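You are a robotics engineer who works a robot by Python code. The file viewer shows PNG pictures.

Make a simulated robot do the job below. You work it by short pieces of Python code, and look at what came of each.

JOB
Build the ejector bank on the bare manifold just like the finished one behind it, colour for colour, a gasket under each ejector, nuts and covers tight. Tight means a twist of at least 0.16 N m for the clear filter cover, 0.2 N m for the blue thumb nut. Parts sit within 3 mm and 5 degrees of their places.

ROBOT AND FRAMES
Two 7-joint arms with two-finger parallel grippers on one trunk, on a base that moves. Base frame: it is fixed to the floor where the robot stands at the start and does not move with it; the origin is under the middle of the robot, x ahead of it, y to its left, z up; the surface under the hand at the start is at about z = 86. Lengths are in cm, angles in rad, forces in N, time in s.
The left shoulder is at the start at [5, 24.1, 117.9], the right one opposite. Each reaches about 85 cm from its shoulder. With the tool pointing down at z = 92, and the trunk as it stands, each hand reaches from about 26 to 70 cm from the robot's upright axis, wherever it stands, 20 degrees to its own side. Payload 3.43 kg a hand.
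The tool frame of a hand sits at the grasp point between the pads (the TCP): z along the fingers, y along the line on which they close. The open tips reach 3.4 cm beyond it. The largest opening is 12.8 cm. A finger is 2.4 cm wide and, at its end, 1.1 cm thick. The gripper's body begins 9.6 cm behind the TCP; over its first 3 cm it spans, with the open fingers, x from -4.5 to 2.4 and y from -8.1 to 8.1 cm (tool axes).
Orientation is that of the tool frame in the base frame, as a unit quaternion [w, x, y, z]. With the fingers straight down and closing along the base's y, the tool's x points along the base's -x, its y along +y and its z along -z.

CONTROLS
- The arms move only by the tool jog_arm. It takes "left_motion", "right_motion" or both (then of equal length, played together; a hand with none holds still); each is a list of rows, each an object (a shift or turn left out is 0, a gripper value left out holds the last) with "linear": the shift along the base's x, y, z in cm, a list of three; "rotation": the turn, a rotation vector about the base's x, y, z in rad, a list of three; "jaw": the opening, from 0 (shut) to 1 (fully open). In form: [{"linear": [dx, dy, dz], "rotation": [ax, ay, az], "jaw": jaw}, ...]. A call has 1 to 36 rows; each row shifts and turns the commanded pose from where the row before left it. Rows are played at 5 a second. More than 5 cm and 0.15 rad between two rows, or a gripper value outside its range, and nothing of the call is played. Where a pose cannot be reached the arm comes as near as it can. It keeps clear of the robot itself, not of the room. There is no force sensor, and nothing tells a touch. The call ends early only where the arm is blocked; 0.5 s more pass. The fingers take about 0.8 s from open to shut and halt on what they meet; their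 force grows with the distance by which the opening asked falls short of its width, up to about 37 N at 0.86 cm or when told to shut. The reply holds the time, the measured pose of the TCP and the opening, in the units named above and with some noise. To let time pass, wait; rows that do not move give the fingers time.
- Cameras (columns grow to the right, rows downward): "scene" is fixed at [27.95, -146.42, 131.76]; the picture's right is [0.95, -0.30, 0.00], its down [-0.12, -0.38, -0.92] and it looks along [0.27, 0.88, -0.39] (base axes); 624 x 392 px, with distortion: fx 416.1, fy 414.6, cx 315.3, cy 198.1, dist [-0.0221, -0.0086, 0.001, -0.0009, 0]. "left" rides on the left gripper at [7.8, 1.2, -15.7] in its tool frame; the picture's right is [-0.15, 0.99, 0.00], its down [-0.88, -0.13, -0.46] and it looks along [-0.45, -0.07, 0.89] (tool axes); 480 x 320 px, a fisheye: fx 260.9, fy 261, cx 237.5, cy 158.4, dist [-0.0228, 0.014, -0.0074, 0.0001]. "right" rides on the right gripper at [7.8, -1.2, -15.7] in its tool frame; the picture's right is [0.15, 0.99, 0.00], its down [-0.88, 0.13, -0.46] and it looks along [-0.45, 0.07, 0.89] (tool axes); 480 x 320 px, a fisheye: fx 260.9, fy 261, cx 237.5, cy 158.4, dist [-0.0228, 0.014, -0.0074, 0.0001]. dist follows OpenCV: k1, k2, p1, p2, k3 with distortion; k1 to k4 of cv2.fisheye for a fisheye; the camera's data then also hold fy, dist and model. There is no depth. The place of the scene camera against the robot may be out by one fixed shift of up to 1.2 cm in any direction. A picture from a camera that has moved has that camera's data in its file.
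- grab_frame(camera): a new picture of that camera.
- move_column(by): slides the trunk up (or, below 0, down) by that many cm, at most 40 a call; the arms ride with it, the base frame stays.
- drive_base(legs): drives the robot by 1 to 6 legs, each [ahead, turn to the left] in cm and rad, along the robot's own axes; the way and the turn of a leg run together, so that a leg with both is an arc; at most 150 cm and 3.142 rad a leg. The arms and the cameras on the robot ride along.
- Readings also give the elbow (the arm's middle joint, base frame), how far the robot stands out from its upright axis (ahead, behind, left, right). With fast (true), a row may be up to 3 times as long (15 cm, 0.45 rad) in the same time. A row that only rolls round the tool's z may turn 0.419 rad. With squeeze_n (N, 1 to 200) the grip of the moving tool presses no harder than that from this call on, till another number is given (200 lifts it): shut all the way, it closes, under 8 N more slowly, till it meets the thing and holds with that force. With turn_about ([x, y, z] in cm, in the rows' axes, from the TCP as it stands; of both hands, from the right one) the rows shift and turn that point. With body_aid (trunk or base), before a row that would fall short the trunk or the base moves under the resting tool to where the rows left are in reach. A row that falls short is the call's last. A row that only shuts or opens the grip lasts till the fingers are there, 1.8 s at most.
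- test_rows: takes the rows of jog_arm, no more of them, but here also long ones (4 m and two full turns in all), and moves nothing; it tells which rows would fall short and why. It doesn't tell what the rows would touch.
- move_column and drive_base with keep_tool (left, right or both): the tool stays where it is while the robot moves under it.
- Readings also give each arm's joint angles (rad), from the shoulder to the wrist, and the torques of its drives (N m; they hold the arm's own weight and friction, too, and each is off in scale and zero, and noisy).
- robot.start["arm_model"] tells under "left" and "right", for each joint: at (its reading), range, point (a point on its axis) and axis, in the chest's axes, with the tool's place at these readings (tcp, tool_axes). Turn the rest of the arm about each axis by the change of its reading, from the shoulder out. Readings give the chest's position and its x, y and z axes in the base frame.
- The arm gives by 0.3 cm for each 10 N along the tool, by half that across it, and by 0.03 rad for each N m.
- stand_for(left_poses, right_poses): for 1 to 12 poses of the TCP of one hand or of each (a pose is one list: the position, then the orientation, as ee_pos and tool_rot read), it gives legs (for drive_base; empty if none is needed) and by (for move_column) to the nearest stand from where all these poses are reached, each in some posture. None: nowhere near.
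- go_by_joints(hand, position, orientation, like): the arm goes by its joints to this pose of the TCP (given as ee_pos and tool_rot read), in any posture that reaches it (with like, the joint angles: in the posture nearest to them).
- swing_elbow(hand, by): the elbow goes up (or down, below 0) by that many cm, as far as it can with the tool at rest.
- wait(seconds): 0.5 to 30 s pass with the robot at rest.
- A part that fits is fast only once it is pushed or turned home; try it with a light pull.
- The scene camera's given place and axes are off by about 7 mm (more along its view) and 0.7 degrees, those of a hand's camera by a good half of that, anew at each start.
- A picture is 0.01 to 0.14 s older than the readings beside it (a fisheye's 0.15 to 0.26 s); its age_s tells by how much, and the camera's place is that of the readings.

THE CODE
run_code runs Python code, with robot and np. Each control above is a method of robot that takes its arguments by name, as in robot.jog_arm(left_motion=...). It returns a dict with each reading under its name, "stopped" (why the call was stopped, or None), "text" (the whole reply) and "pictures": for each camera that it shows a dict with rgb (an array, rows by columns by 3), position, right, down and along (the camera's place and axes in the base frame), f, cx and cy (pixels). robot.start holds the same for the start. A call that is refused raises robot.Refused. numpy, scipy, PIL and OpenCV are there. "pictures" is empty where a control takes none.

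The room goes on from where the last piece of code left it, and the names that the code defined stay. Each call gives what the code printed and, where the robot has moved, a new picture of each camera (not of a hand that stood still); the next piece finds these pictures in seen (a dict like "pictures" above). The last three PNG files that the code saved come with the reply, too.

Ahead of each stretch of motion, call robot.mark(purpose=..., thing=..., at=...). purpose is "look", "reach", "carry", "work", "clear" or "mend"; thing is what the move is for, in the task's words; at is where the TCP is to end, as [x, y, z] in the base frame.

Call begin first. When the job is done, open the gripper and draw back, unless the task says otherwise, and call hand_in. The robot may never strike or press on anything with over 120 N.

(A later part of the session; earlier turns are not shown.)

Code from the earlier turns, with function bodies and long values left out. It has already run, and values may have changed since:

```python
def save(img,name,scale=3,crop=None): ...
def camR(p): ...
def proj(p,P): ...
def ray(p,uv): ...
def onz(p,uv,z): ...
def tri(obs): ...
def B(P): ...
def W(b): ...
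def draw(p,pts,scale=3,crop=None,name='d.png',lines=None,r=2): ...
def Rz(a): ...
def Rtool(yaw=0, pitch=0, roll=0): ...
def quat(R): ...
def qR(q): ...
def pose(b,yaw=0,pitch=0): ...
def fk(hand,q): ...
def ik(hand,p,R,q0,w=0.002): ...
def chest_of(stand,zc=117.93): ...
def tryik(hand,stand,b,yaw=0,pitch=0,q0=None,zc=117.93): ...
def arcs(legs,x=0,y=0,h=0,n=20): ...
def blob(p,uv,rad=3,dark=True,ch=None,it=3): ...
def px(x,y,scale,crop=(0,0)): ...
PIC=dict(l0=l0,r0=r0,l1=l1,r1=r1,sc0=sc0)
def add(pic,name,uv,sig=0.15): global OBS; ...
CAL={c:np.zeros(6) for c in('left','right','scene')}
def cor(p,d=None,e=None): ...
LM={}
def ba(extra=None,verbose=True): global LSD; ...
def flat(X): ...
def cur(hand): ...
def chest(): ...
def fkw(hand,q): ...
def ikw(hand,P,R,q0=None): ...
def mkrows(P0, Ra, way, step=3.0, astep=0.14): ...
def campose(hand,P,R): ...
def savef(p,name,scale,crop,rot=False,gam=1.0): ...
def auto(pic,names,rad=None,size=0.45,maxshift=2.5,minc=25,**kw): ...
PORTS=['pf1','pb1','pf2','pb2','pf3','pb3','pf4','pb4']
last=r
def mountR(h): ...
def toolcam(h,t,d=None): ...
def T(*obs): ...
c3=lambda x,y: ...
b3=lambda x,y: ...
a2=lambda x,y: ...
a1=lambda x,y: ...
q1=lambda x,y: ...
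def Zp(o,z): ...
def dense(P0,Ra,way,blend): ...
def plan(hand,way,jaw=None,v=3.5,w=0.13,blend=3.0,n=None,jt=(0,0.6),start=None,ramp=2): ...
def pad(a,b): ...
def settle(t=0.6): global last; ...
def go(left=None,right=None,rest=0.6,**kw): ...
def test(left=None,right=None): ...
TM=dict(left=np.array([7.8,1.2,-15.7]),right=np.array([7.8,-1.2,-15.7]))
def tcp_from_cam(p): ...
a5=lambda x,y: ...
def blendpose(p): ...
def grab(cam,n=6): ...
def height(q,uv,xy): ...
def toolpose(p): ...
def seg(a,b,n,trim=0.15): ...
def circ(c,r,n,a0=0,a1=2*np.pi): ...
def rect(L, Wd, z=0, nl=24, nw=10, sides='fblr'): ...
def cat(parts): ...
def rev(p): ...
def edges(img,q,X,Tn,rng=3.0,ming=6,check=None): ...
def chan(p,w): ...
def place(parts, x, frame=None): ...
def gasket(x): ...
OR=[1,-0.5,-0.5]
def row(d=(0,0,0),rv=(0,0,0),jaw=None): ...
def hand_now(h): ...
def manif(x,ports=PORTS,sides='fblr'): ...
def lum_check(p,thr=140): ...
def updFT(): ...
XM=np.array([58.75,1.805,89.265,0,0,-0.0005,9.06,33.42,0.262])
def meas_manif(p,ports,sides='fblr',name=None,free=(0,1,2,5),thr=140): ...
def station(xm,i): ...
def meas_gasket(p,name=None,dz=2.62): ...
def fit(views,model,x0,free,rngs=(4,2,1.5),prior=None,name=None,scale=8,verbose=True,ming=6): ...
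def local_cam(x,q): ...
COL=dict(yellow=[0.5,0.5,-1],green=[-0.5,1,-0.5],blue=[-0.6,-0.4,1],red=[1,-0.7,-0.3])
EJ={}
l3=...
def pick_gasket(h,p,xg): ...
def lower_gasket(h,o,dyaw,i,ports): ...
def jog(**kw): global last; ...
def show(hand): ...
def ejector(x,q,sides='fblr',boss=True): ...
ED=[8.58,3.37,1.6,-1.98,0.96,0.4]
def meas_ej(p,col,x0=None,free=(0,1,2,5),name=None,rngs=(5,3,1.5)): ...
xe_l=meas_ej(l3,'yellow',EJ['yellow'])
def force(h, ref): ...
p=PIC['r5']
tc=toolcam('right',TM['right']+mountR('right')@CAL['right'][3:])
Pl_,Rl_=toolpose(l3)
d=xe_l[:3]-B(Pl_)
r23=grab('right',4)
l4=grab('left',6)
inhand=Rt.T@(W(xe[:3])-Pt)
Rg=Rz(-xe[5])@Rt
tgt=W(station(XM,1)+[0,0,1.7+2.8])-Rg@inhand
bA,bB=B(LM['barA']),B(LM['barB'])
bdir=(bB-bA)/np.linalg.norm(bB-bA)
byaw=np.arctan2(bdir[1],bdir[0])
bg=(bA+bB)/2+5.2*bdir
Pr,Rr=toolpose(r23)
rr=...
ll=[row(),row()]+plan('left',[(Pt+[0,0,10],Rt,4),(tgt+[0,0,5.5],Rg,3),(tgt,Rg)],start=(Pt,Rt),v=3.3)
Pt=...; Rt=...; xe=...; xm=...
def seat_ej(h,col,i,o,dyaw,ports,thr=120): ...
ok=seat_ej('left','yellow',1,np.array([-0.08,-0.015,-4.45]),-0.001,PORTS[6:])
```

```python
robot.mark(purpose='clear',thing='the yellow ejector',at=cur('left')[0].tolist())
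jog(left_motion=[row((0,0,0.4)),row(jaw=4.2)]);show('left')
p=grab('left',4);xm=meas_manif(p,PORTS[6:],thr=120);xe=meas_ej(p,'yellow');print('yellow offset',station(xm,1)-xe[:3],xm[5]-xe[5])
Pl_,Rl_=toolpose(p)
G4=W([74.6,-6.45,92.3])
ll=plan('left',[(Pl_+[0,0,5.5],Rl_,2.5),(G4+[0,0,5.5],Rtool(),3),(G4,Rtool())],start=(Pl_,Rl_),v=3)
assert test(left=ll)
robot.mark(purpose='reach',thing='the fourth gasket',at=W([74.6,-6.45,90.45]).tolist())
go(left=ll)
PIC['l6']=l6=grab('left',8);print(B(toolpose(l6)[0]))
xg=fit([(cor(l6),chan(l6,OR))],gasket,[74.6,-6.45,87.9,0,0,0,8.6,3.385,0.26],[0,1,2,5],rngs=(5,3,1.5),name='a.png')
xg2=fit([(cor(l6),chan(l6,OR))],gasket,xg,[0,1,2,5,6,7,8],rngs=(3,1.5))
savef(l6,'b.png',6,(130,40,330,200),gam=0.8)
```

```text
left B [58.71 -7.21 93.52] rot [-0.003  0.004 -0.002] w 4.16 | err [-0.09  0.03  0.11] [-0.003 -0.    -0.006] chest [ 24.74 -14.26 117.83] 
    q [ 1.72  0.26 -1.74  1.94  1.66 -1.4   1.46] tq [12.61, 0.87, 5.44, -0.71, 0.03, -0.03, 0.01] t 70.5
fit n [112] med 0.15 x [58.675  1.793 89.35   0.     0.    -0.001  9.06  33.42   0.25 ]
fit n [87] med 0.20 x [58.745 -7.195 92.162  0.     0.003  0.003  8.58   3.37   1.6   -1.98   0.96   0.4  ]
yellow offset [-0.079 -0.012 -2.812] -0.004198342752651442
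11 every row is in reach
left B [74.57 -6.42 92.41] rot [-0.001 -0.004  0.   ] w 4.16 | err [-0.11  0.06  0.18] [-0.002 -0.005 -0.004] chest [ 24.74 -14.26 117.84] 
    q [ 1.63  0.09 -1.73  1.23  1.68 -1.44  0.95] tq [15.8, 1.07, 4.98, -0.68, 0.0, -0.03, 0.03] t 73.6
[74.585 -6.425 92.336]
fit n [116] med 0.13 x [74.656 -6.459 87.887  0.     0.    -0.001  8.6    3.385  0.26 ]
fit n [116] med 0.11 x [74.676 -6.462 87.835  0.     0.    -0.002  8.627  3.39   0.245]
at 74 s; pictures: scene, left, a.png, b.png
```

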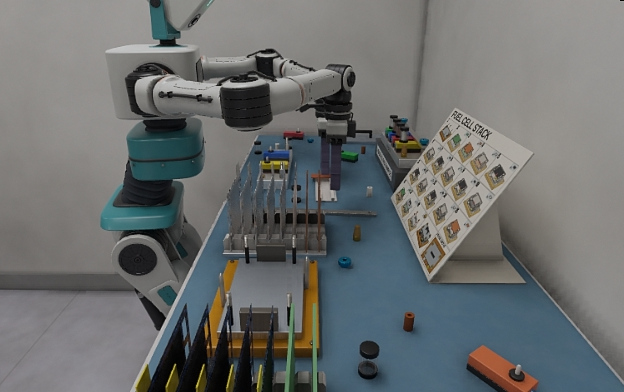

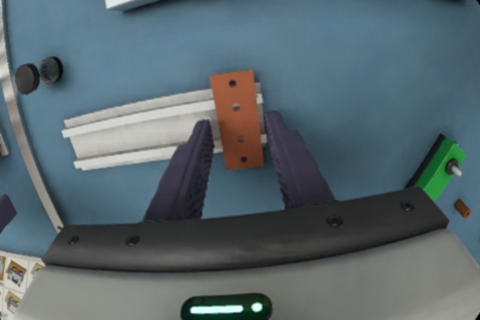

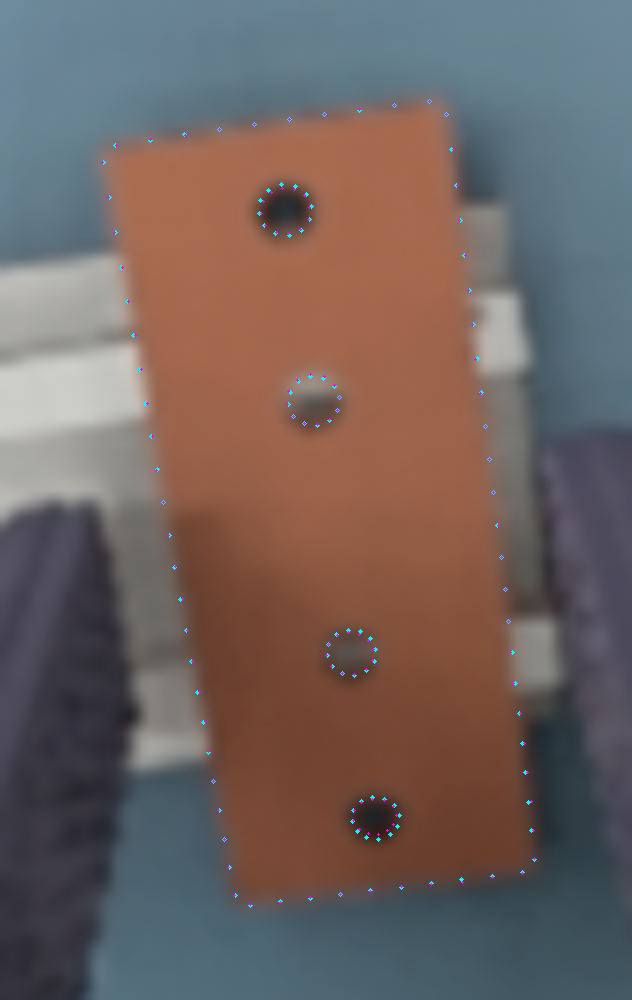

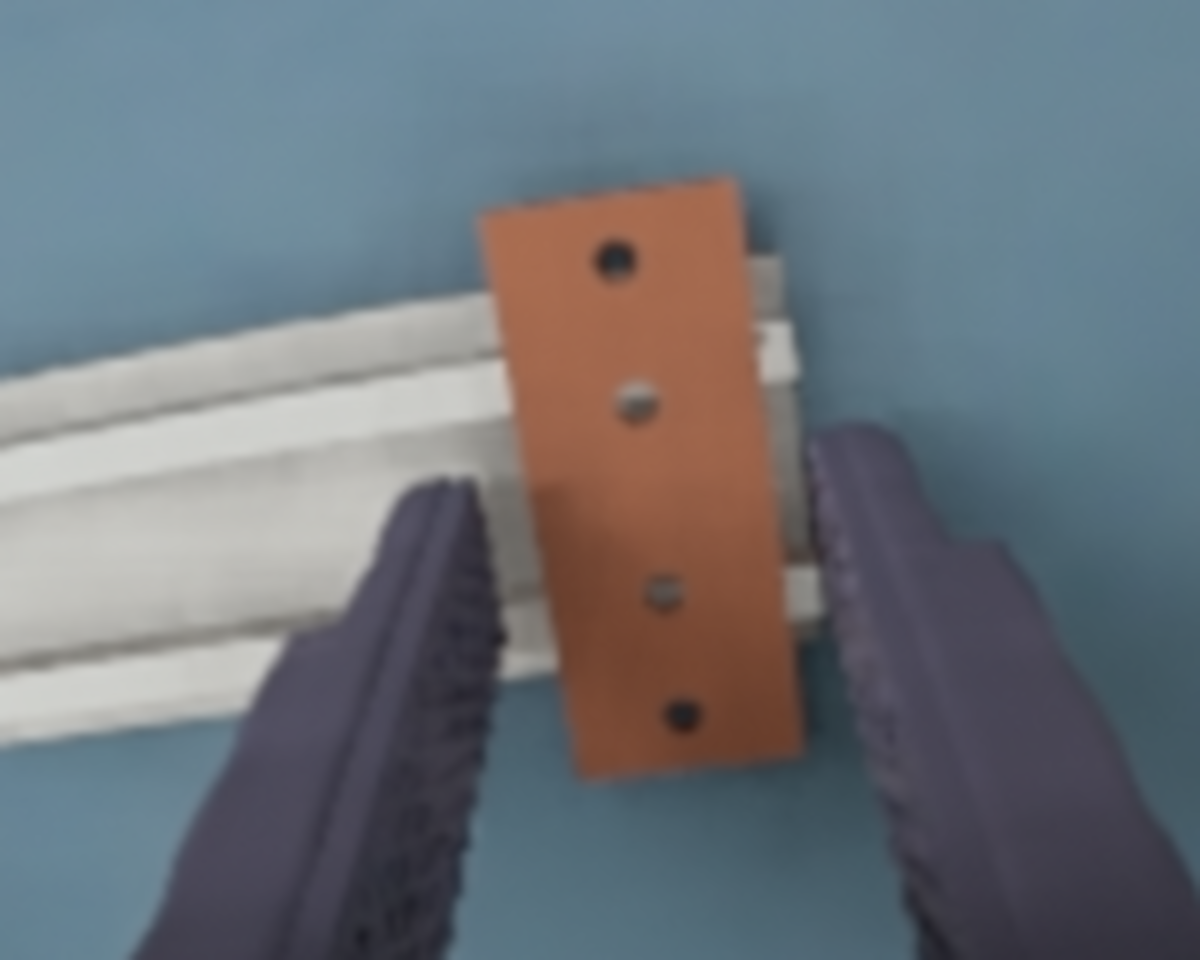

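```python
tc=toolcam('right',TM['right']+mountR('right')@CAL['right'][3:])
for uv in[(535,487),(490,484),(478,500),(452,567),(420,567),(404,595),(345,730),(288,875),(470,915)]:
    d=ray(tc,a5(*uv))[0];print(uv,(tc['position']+d*(1.15-tc['position'][0])/d[0]).round(2))
l7,xg=pick_gasket('left',l6,xg)
assert 3.2<last['left_width']<3.45
Pt,Rt=toolpose(l7);off=W(xg[:3])-Pt
tgt=W(station(XM,4)+[0,0,1.95])-off
robot.mark(purpose='carry',thing='the fourth gasket',at=(tgt-[0,0,1.35]).tolist())
ll=plan('left',[(Pt+[0,0,5],Rt,2.5),(W([69,9.8,98]),Rtool(),4),(tgt+[0,0,3.2],Rtool(),2.5),(tgt,Rtool())],start=(Pt,Rt),v=3)
if test(left=ll):
    go(left=ll)
    PIC['l8']=l8=grab('left',8)
    xm=meas_manif(l8,[],name='a.png',thr=120);xg=meas_gasket(l8,'b.png');print('offset',station(xm,4)-xg[:3],xm[5]-xg[5])
```

```text
(535, 487) [ 1.15 -2.2   2.73]
(490, 484) [ 1.15 -3.04  2.58]
(478, 500) [ 1.15 -3.14  1.66]
(452, 567) [ 1.15 -3.14 -1.36]
(420, 567) [ 1.15 -3.61 -1.51]
(404, 595) [ 1.15 -3.66 -2.52]
(345, 730) [ 1.15 -3.66 -6.12]
(288, 875) [ 1.15 -3.63 -8.65]
(470, 915) [ 1.15 -1.89 -8.82]
left B [74.63 -6.45 90.47] rot [-0.002 -0.002  0.   ] w 3.31 | err [-0.1   0.07  0.11] [-0.003 -0.006 -0.002] chest [ 24.74 -14.26 117.84] 
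    q [ 1.6   0.08 -1.74  1.22  1.66 -1.42  0.95] tq [15.5, 0.44, 5.01, -0.56, -0.03, 0.0, 0.03] t 76.0
fit n [116] med 0.12 x [74.621 -6.459 87.845 -0.005  0.004  0.003  8.6    3.385  0.26 ]
in tool [0.    0.007 2.595]
14 every row is in reach
left B [58.95 10.74 93.76] rot [-0.002 -0.002  0.   ] w 3.31 | err [ 0.08 -0.    0.03] [-0.005 -0.005 -0.001] chest [ 24.69 -14.26 117.75] 
    q [ 1.74  0.84 -1.78  2.11  1.62 -1.44  1.06] tq [10.67, -0.17, 5.06, -0.42, 0.02, 0.01, 0.02] t 79.7
fit n [91] med 0.11 x [58.743  1.753 89.312  0.     0.    -0.002  9.06  33.42   0.25 ]
fit n [116] med 0.12 x [58.99  10.722 90.948 -0.008 -0.011  0.002  8.6    3.385  0.26 ]
offset [-0.229  0.031 -1.636] -0.0037549234316806073
at 80 s; pictures: scene, left, a.png, b.png
```

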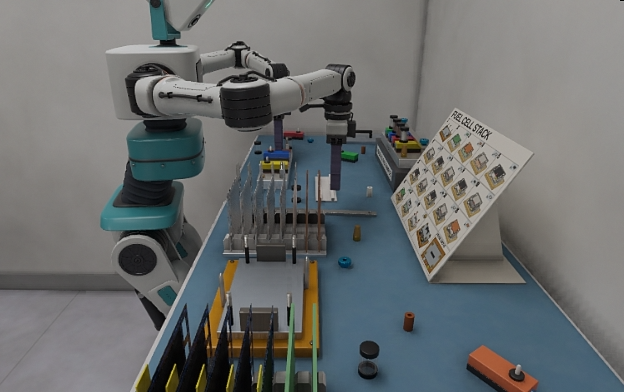

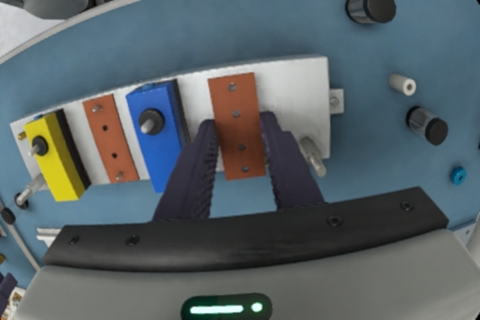

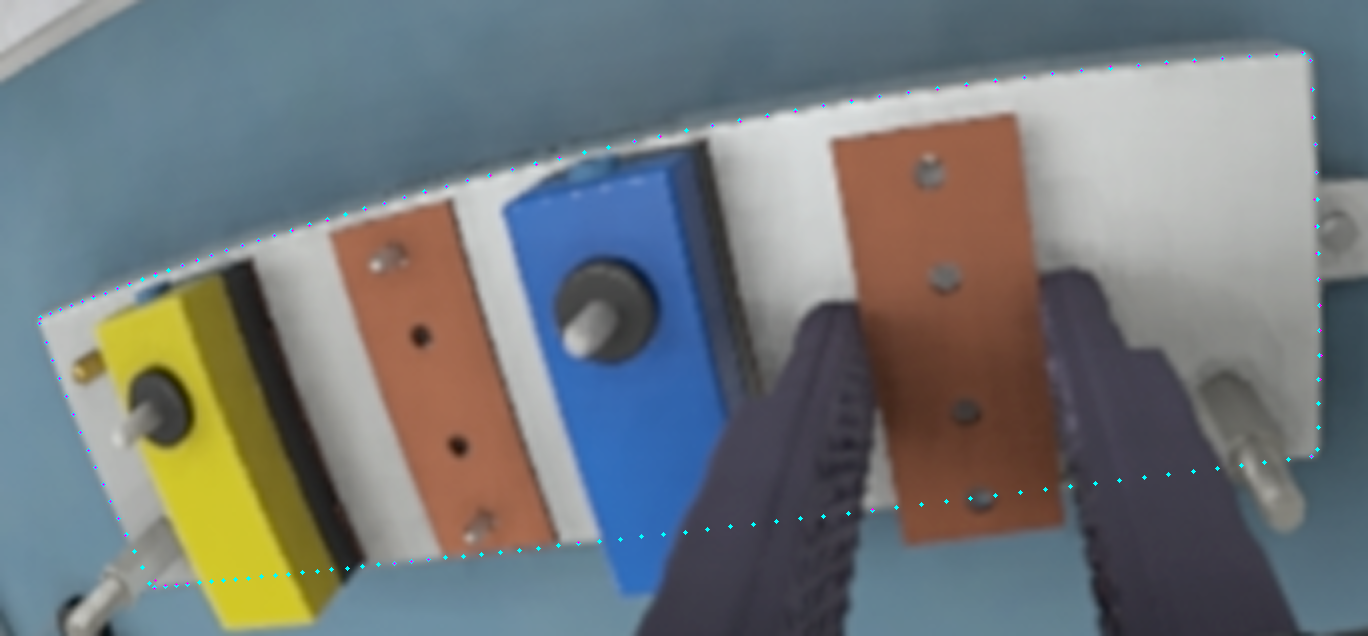

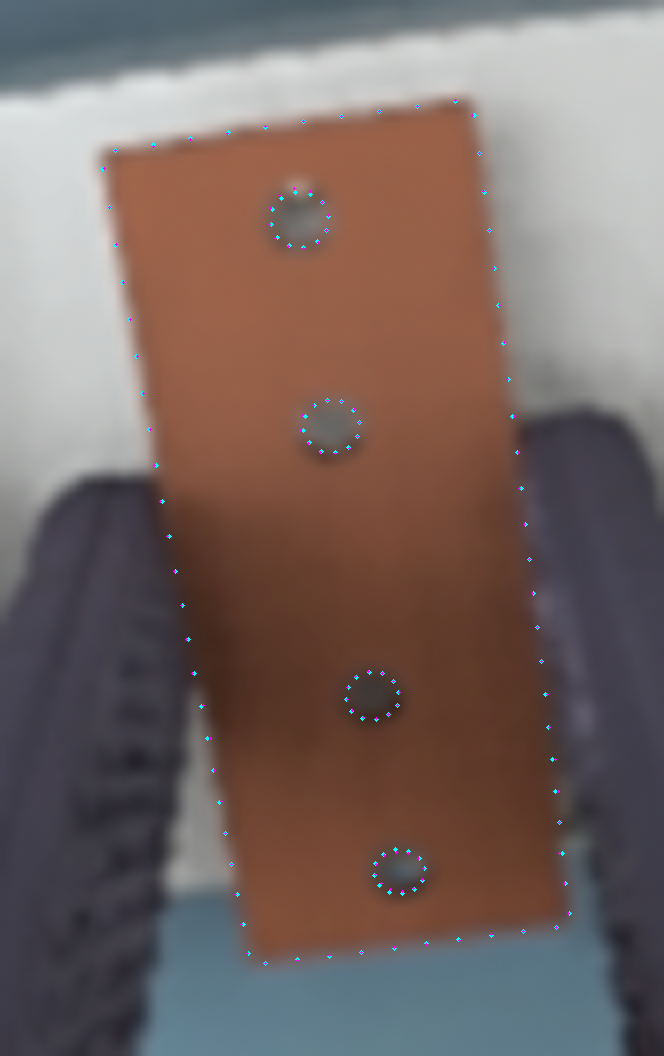

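```python
ref=last['left_joint torques']
go(left=[row((-0.1,0.02,-0.15),(0,0,-0.002)),row((0,0,-0.2)),row((0,0,-0.3)),row((0,0,-0.3)),row((0,0,-0.3))],rest=0);print(force('left',ref))
p=grab('left',6);xm=meas_manif(p,[],thr=120);xg=meas_gasket(p);print('offset',station(xm,4)-xg[:3],xm[5]-xg[5])
savef(p,'a.png',6,(150,50,330,200),gam=0.8)
```

```text
left B [58.72 10.8  92.51] rot [-0.002 -0.002 -0.008] w 3.31 | err [-0.05  0.03  0.03] [-0.005 -0.005 -0.007] chest [ 24.68 -14.28 117.75] 
    q [ 1.72  0.85 -1.8   2.11  1.6  -1.42  1.06] tq [10.74, 0.82, 4.34, -0.68, -0.35, -0.5, -0.04] t 81.0
(array([ 0.3, -2.9,  1. ]), array([0.06, 0.15, 0.06]))
fit n [88] med 0.09 x [58.707  1.801 89.057  0.     0.    -0.     9.06  33.42   0.25 ]
fit n [116] med 0.11 x [58.817 10.819 89.736 -0.008 -0.012 -0.005  8.6    3.385  0.26 ]
offset [-0.108 -0.018 -0.68 ] 0.004811692463744822
at 81 s; pictures: scene, left, a.png
```

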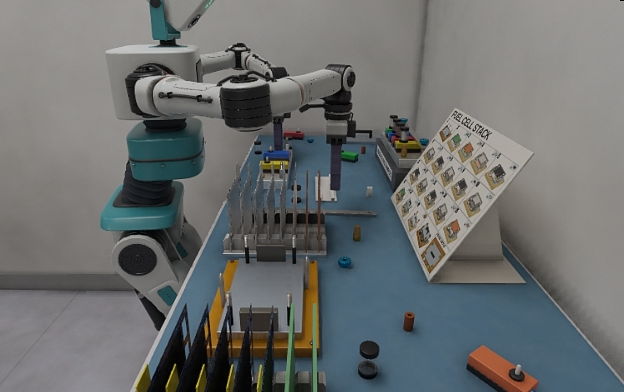

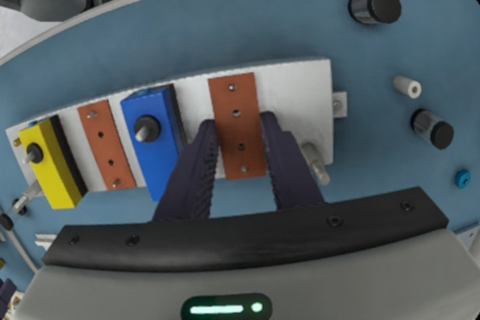

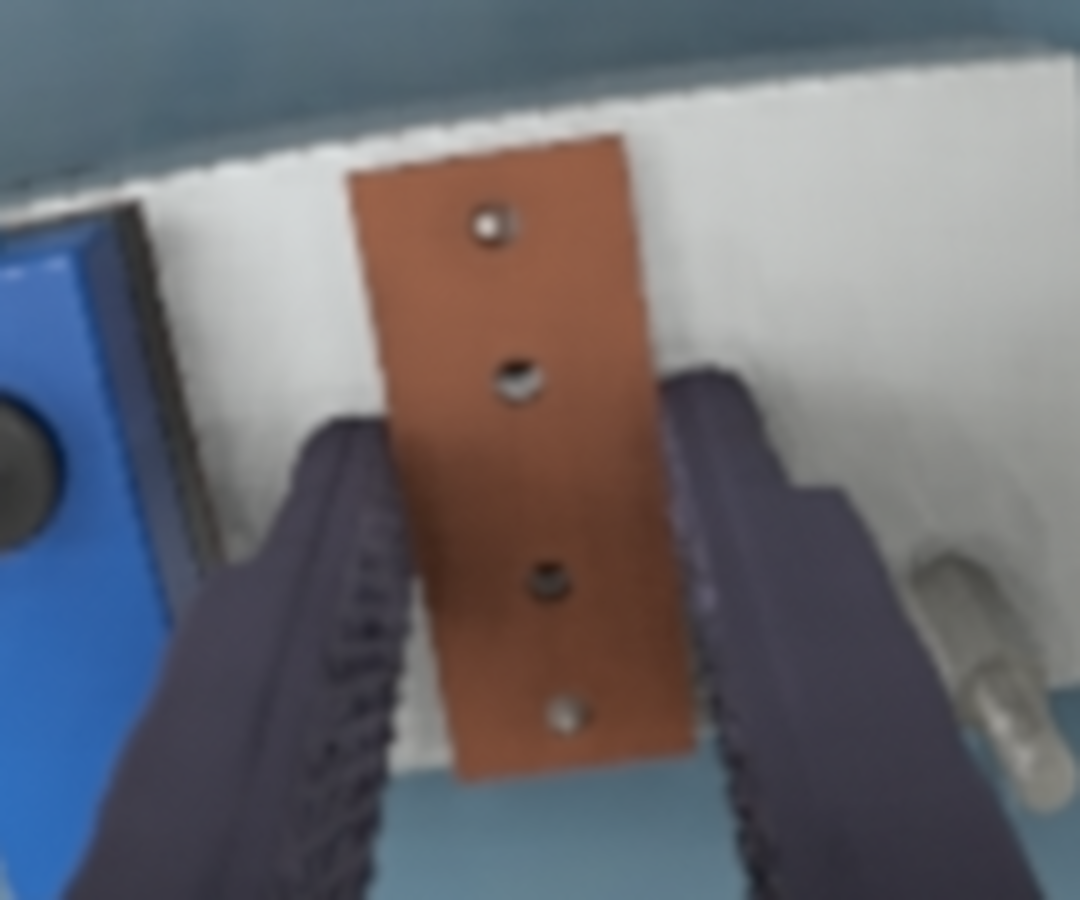

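```python
robot.mark(purpose='clear',thing='the fourth gasket',at=cur('left')[0].tolist())
jog(left_motion=[row((0,0,-0.05)),row(jaw=4.0)]);show('left')
p=grab('left',6);xm=meas_manif(p,[],thr=120);xg=meas_gasket(p,dz=3.0);print('offset',station(xm,4)-xg[:3],xm[5]-xg[5])
savef(p,'a.png',6,(150,50,330,200),gam=0.8)
assert -(station(xm,4)-xg[:3])[2]<0.4
y=EJ['green'];GG=W([y[0],y[1],90.15])
Pl_,Rl_=toolpose(p)
ll=plan('left',[(Pl_+[0,0,6],Rl_,2.2),(GG+[0,0,7.5],Rtool(y[5]),3.5),(GG,Rtool(y[5]))],start=(Pl_,Rl_),v=3.3,jaw=5.2,jt=(0.35,))
if test(left=ll):
    robot.mark(purpose='reach',thing='the green ejector',at=GG.tolist())
    go(left=ll)
    PIC['l9']=l9=grab('left',8);print(B(toolpose(l9)[0]))
    xe=meas_ej(l9,'green',EJ['green'],name='b.png')
```

```text
left B [58.75 10.91 92.35] rot [ 0.004 -0.001 -0.006] w 4.03 | err [-0.02  0.14 -0.08] [ 0.001 -0.004 -0.005] chest [ 24.68 -14.26 117.75] 
    q [ 1.72  0.84 -1.8   2.11  1.59 -1.42  1.07] tq [10.86, -0.31, 4.94, -0.2, -0.06, -0.06, 0.0] t 81.9
fit n [92] med 0.09 x [58.735  1.841 89.186  0.     0.    -0.004  9.06  33.42   0.25 ]
fit n [106] med 0.11 x [58.865 10.828 89.246  0.01  -0.031 -0.004  8.6    3.385  0.26 ]
offset [-0.098  0.013 -0.06 ] 0.0002719998664043768
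13 every row is in reach
left B [83.16 15.33 90.23] rot [-0.004 -0.003 -0.561] w 5.23 | err [0.03 0.08 0.03] [-0.004 -0.006 -0.006] chest [ 24.75 -14.25 118.08] 
    q [ 1.55  0.27 -1.71  0.76  1.67 -1.45 -0.26] tq [17.76, 0.62, 3.31, -0.67, -0.03, -0.03, 0.03] t 85.6
[83.122 15.305 90.247]
fit n [78] med 0.14 x [83.204 15.284 88.938  0.     0.    -0.558  8.58   3.37   1.6   -1.98   0.96   0.4  ]
at 86 s; pictures: scene, left, a.png, b.png
```

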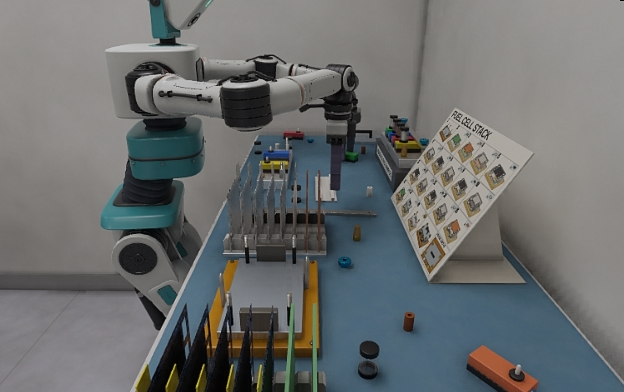

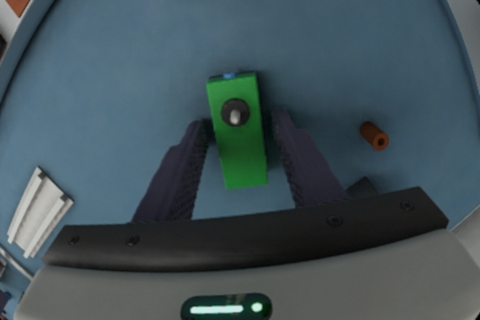

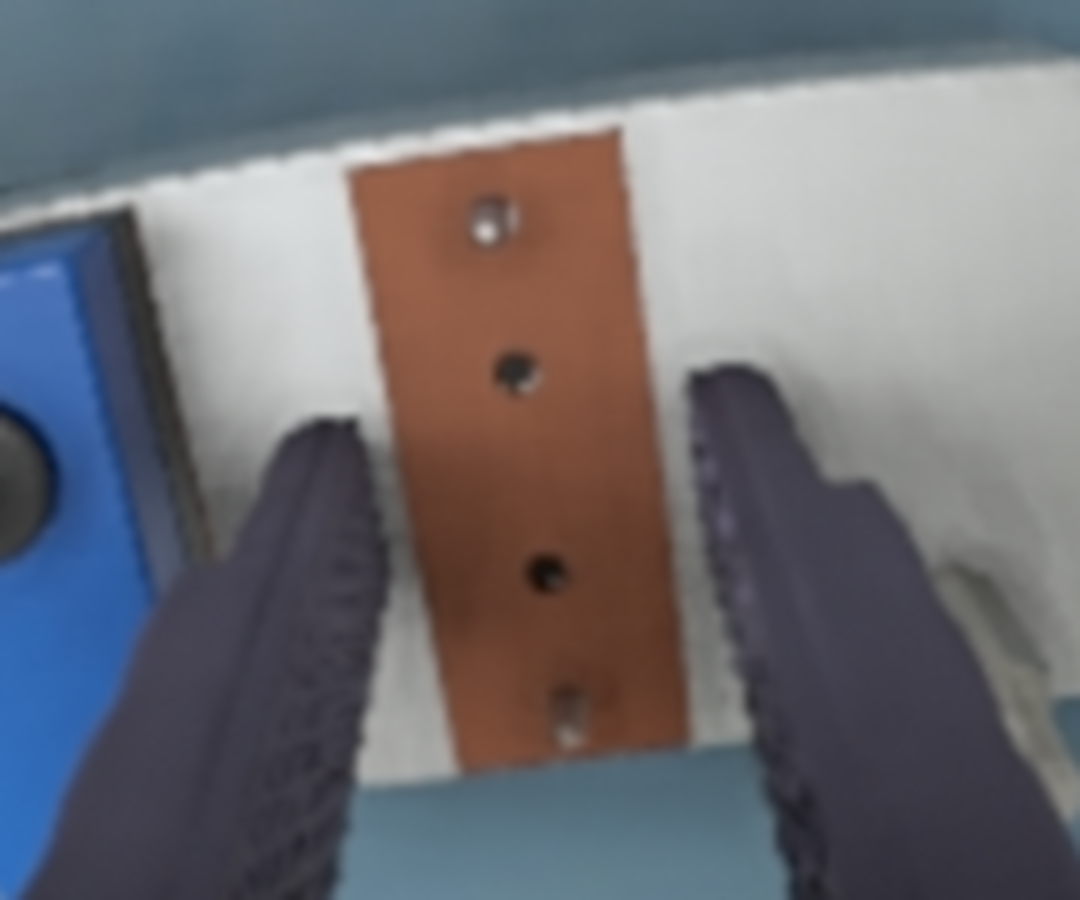

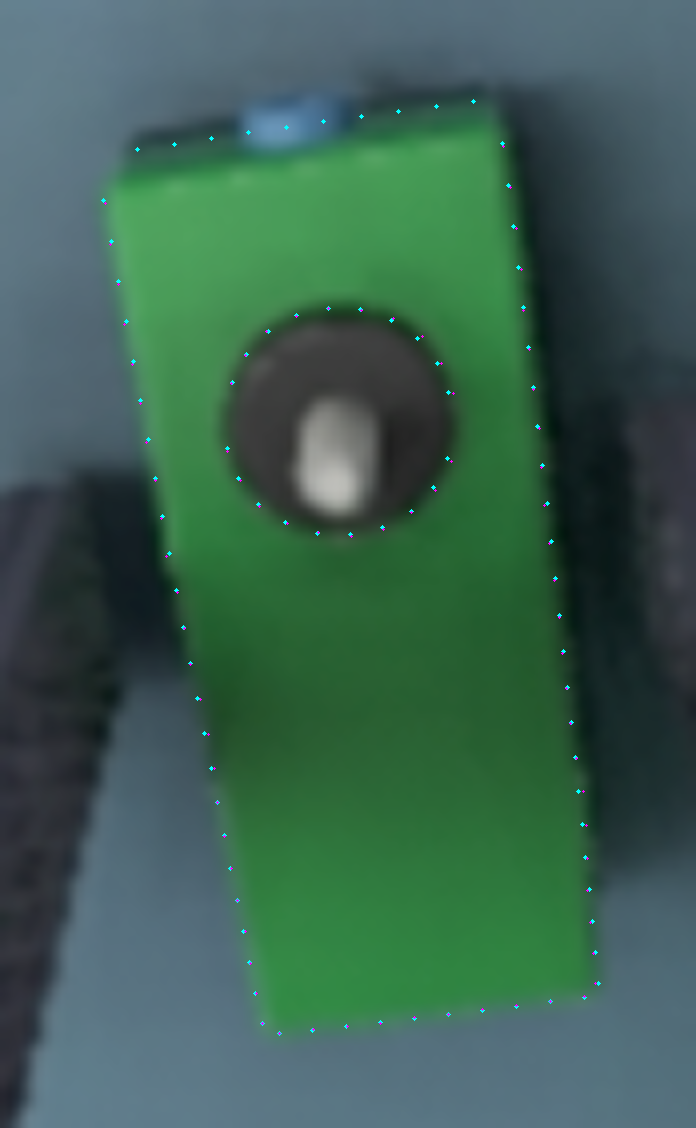

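```python
jog(left_motion=[row(jaw=0)],squeeze_n=25);show('left')
p=grab('left',6);xe=meas_ej(p,'green');Pt,Rt=toolpose(p);inhand=Rt.T@(W(xe[:3])-Pt);print('in tool',inhand)
assert 3.0<last['left_width']<3.5
Rg=Rz(-xe[5])@Rt
tgt=W(station(XM,4)+[0.03,0,1.7+2.7])-Rg@inhand
ll=plan('left',[(Pt+[0,0,7],Rt,3),(W([69,11,99]),Rg,4),(tgt+[0,0,3.6],Rg,2.5),(tgt,Rg)],start=(Pt,Rt),v=3.3)
if test(left=ll):
    robot.mark(purpose='carry',thing='the green ejector',at=(tgt-[0,0,1.5]).tolist())
    go(left=ll)
    PIC['l10']=l10=grab('left',8)
    xm=meas_manif(l10,[],name='a.png',thr=120);xe=meas_ej(l10,'green',name='b.png');print('offset',station(xm,4)-xe[:3],xm[5]-xe[5])
    Pt,Rt=toolpose(l10);print('in tool',Rt.T@(W(xe[:3])-Pt))
```

```text
left B [83.16 15.35 90.24] rot [-0.004 -0.003 -0.561] w 3.37 | err [0.03 0.1  0.04] [-0.004 -0.006 -0.006] chest [ 24.75 -14.25 118.08] 
    q [ 1.55  0.27 -1.71  0.76  1.67 -1.45 -0.26] tq [17.11, -0.01, 3.63, -1.09, -0.02, -0.08, -0.01] t 86.9
fit n [76] med 0.11 x [83.192 15.275 88.936 -0.002 -0.001 -0.557  8.58   3.37   1.6   -1.98   0.96   0.4  ]
in tool [-0.079 -0.007  1.321]
13 every row is in reach
left B [58.4  10.88 94.98] rot [-0.004  0.001 -0.008] w 3.37 | err [-0.3   0.14  0.06] [-0.002 -0.002 -0.01 ] chest [ 24.76 -14.24 118.06] 
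    q [ 1.75  0.86 -1.76  2.12  1.64 -1.46  1.06] tq [11.52, -0.2, 5.4, -0.77, 0.0, -0.01, 0.03] t 90.5
fit n [97] med 0.09 x [58.661  1.857 89.344  0.     0.    -0.002  9.06  33.42   0.25 ]
fit n [82] med 0.11 x [58.581 10.862 93.603 -0.003  0.002 -0.004  8.58   3.37   1.6   -1.98   0.96   0.4  ]
offset [ 0.094 -0.005 -4.259] 0.002710172372234404
in tool [-0.12  -0.004  1.415]
at 91 s; pictures: scene, left, a.png, b.png
```

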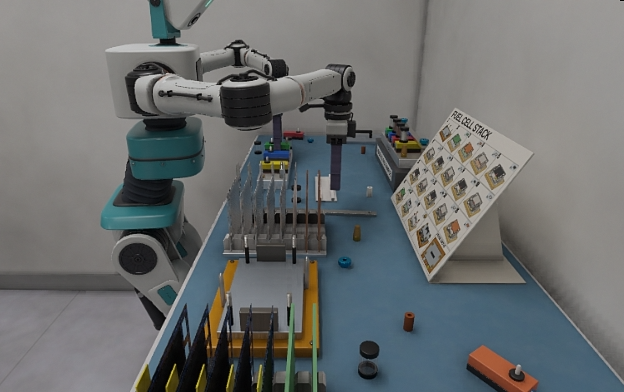

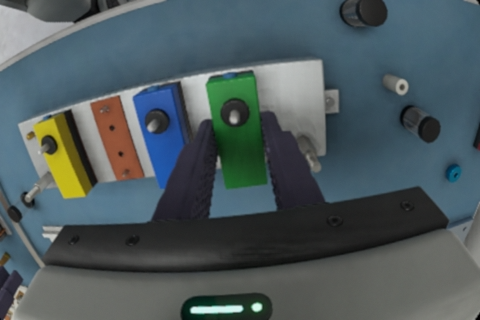

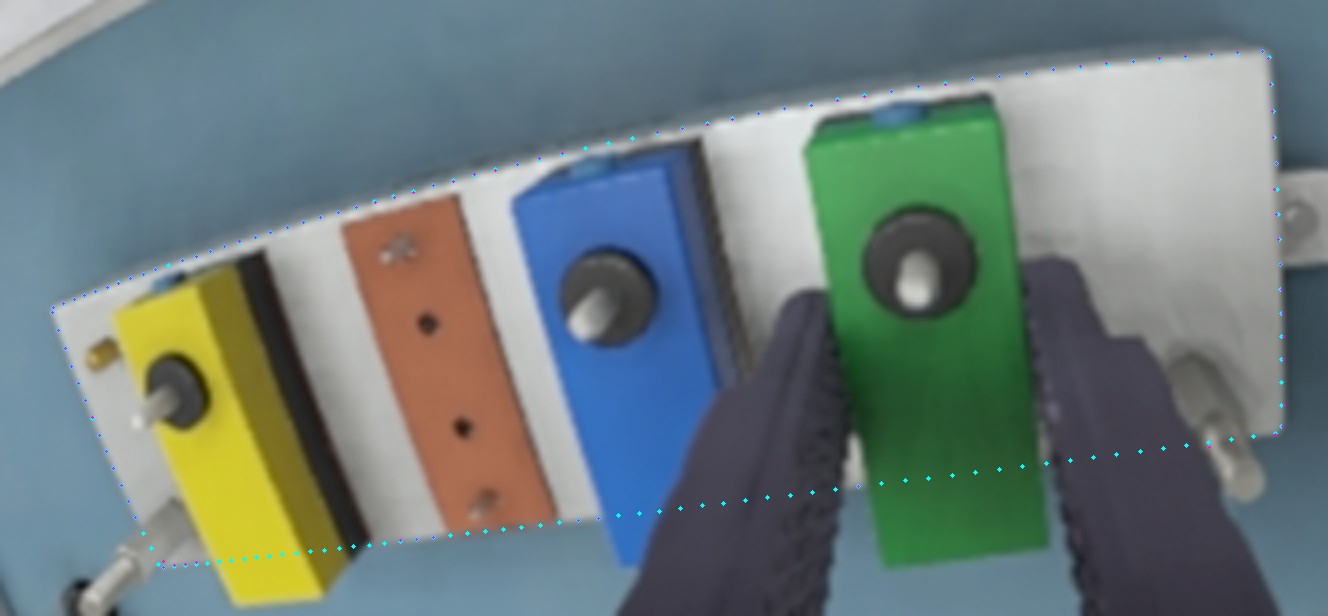

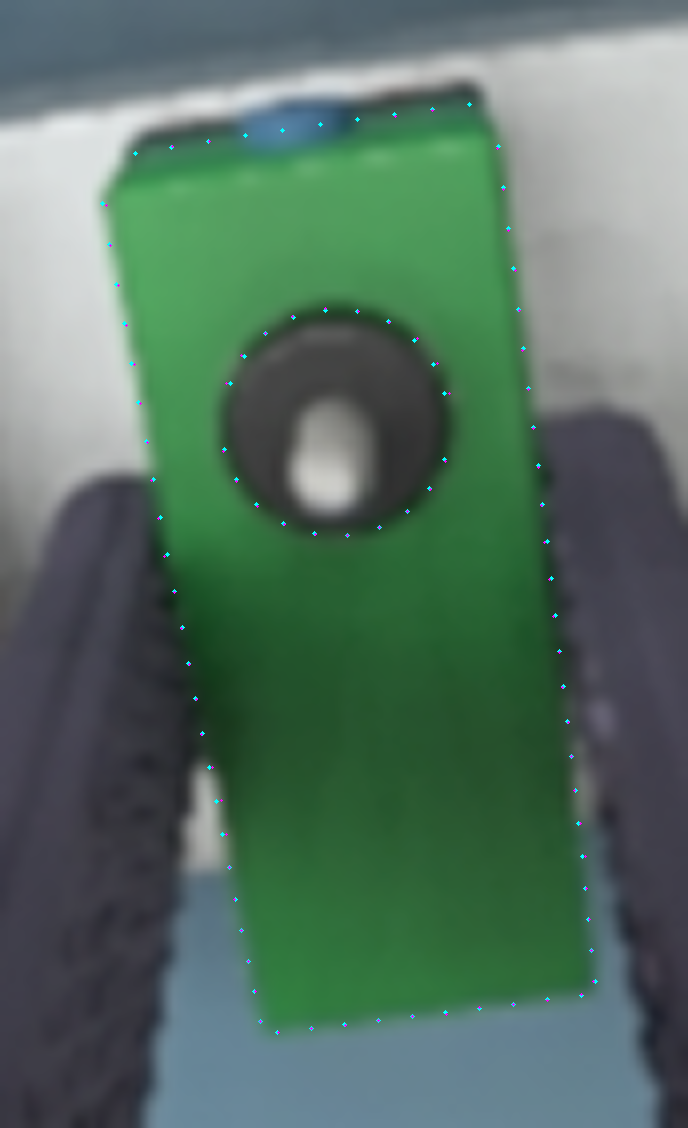

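```python
ok=seat_ej('left','green',4,np.array([0.09,0.03,-4.5]),0.002,[]);print(ok)
```

```text
left B [58.69 10.84 94.09] rot [-0.006  0.001 -0.006] w 3.37 | err [-0.11  0.07  0.07] [-0.004 -0.003 -0.011] chest [ 24.76 -14.24 118.05] 
    q [ 1.73  0.85 -1.77  2.11  1.62 -1.45  1.06] tq [11.15, -0.67, 5.06, -0.23, -0.14, -0.1, 0.04] t 91.7
F [0.9 0.8 1.3] [-0.32  0.29 -0.01] sank 0.8900000000000006 of 0.9
left B [58.66 10.85 93.58] rot [-0.004 -0.003 -0.008] w 3.37 | err [-0.13  0.08  0.61] [-0.001 -0.006 -0.012] chest [ 24.69 -14.35 118.05] 
    q [ 1.72  0.85 -1.77  2.11  1.6  -1.44  1.06] tq [7.19, -0.57, 2.11, -1.3, -0.6, 0.07, -0.04] t 92.7
F (array([-2.6, -0.1, 13.6]), array([-0.17, -0.04,  0.07])) sank 1.4000000000000057 of 1.5
fit n [93] med 0.11 x [58.606  1.817 89.313  0.     0.    -0.001  9.06  33.42   0.25 ]
fit n [82] med 0.11 x [58.736 10.831 92.198 -0.003 -0.002 -0.003  8.58   3.37   1.6   -1.98   0.96   0.4  ]
offset [-0.118 -0.014 -2.885] 0.0019617939081088024
True
at 93 s; pictures: scene, left, a.png
```

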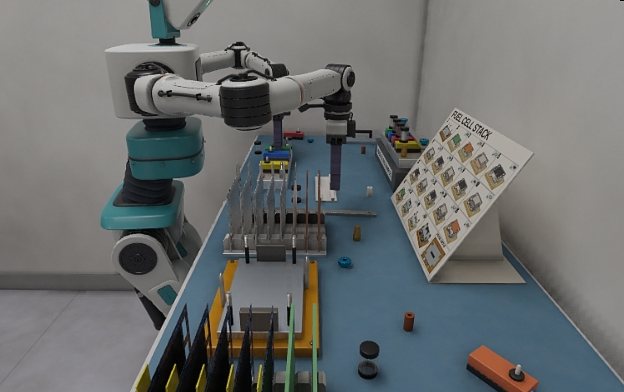

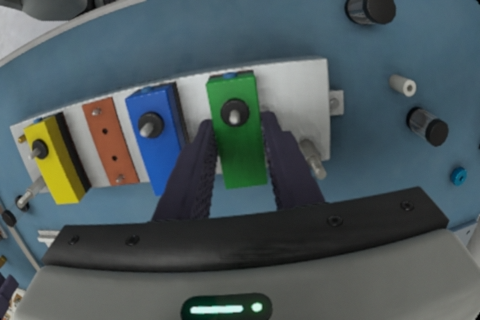

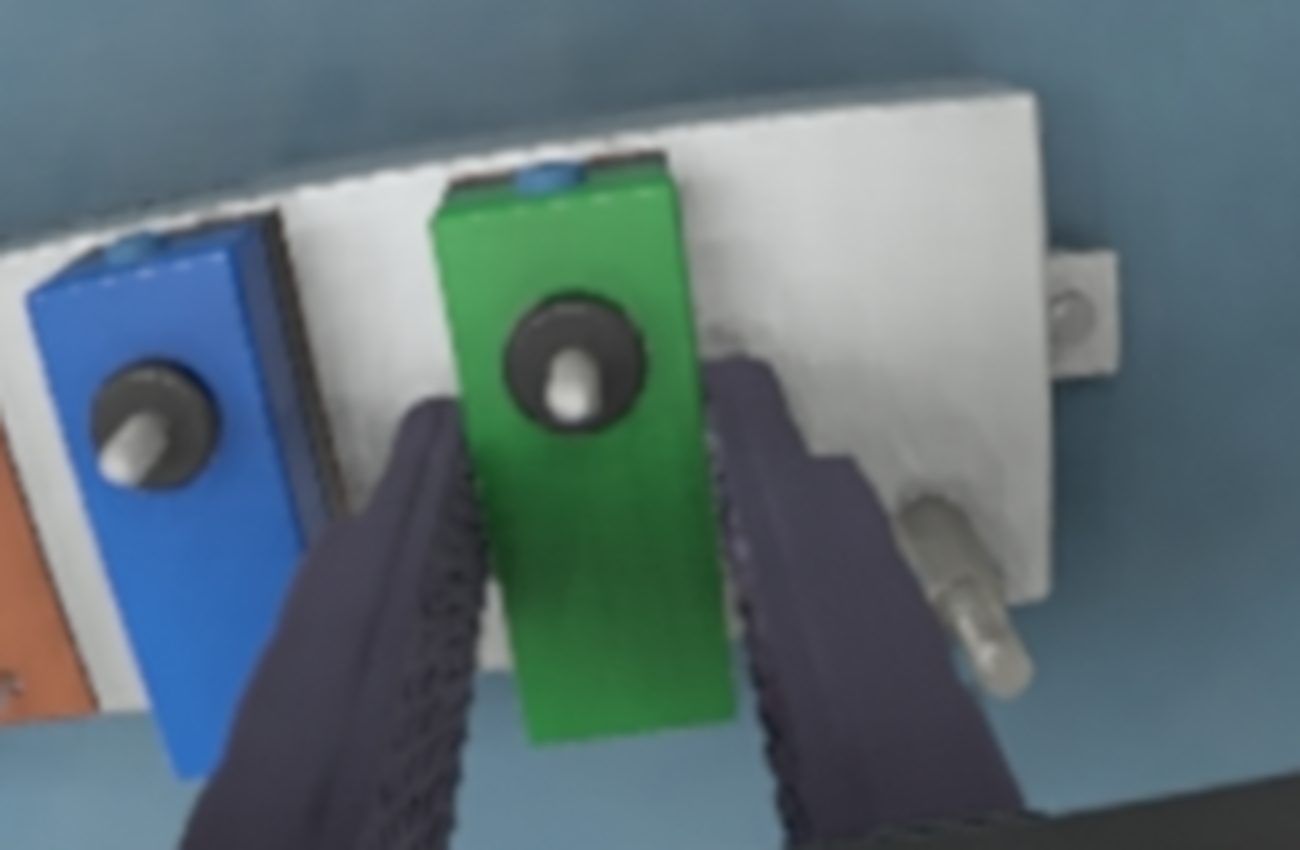

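```python
print('wall foot',[B(onz(cor(PIC[k]),np.array(uv)/3,0)[0]).round(1) for k,uv in[('l0',(962,20)),('l0',(918,270)),('r0',(1243,62)),('r0',(1085,360))]])
print('bench end',[B(onz(cor(PIC[k]),np.array(uv)/3,86.25)[0]).round(1) for k,uv in[('l2',(1432,110)),('l2',(1250,430)),('l2',(1165,565))]])
EJ['red']=fit([(cor(PIC[k]),chan(PIC[k],COL['red'])) for k in('l2','l1')],ejector,np.r_[62.7,46.7,89.05,0,0,2.99,ED],[0,1,5],rngs=(6,3,1.5),name='a.png')
y=EJ['red']
for yaw in(y[5],y[5]-np.pi):
    q,e=ikw('left',W([y[0],y[1],90.2]),Rtool(yaw),np.array([1.6,1.3,-1.7,1.4,1.6,-1.45,yaw]));print(yaw,q,e,B(fkw('left',q)[2][3]))
print(last['stands out'])
```

```text
wall foot [array([ 3. , 53.1,  0. ]), array([49. , 54.9,  0. ]), array([-22.9,  55.2,   0. ]), array([45.9, 56. ,  0. ])]
bench end [array([47.1, 51.6, 86.2]), array([67. , 51.1, 86.2]), array([75. , 51.9, 86.2])]
fit n [86, 83] med 0.15 x [62.892 46.321 89.05   0.     0.     2.969  8.58   3.37   1.6   -1.98   0.96   0.4  ]
2.9692090793759855 [ 1.563  1.17  -1.707  1.217  1.619 -1.437  2.827] 1.322697441048231e-07 [ 33.728  40.131 117.72 ]
-0.17238357421380757 [ 1.563  1.17  -1.707  1.216  1.619 -1.437 -0.315] 1.3294992380498294e-07 [ 33.745  40.126 117.719]
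[52.1, 28.0, 52.4, 53.9]
at 93 s; pictures: a.png
```

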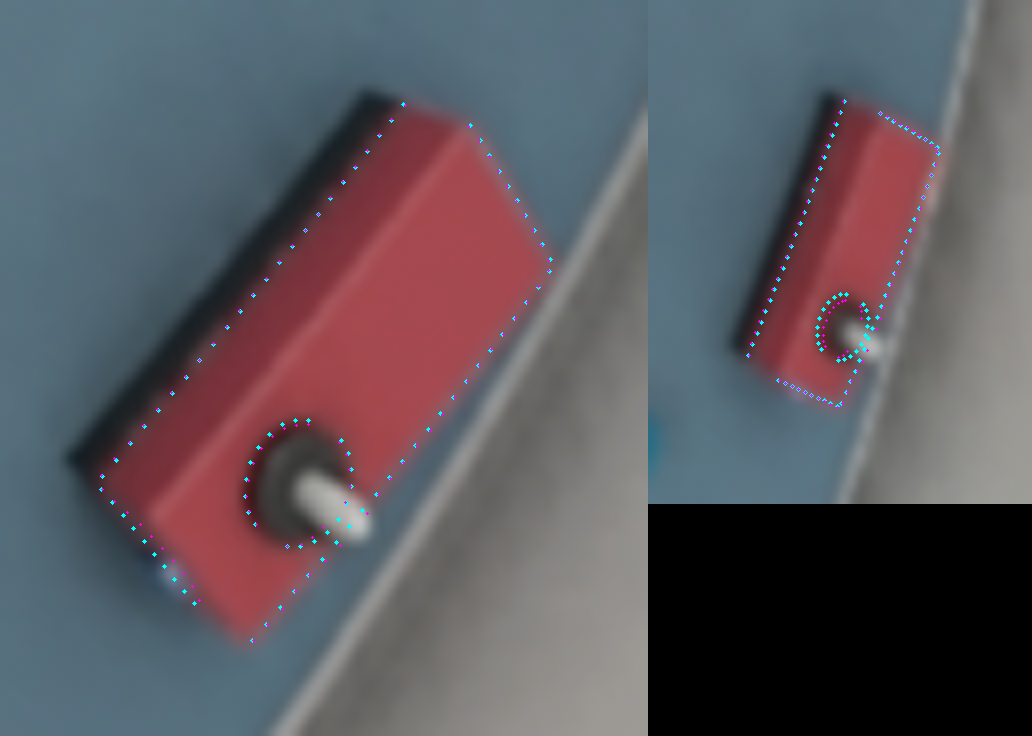

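```python
savef(PIC['l0'],'a.png',8,(280,0,360,150),gam=0.8);savef(PIC['r0'],'b.png',8,(335,0,445,150),gam=0.8)
p=grab('scene',4);savef(p,'c.png',7,(230,30,400,200),gam=0.8);sc2=p
```

```text
at 93 s; pictures: a.png, b.png, c.png
```

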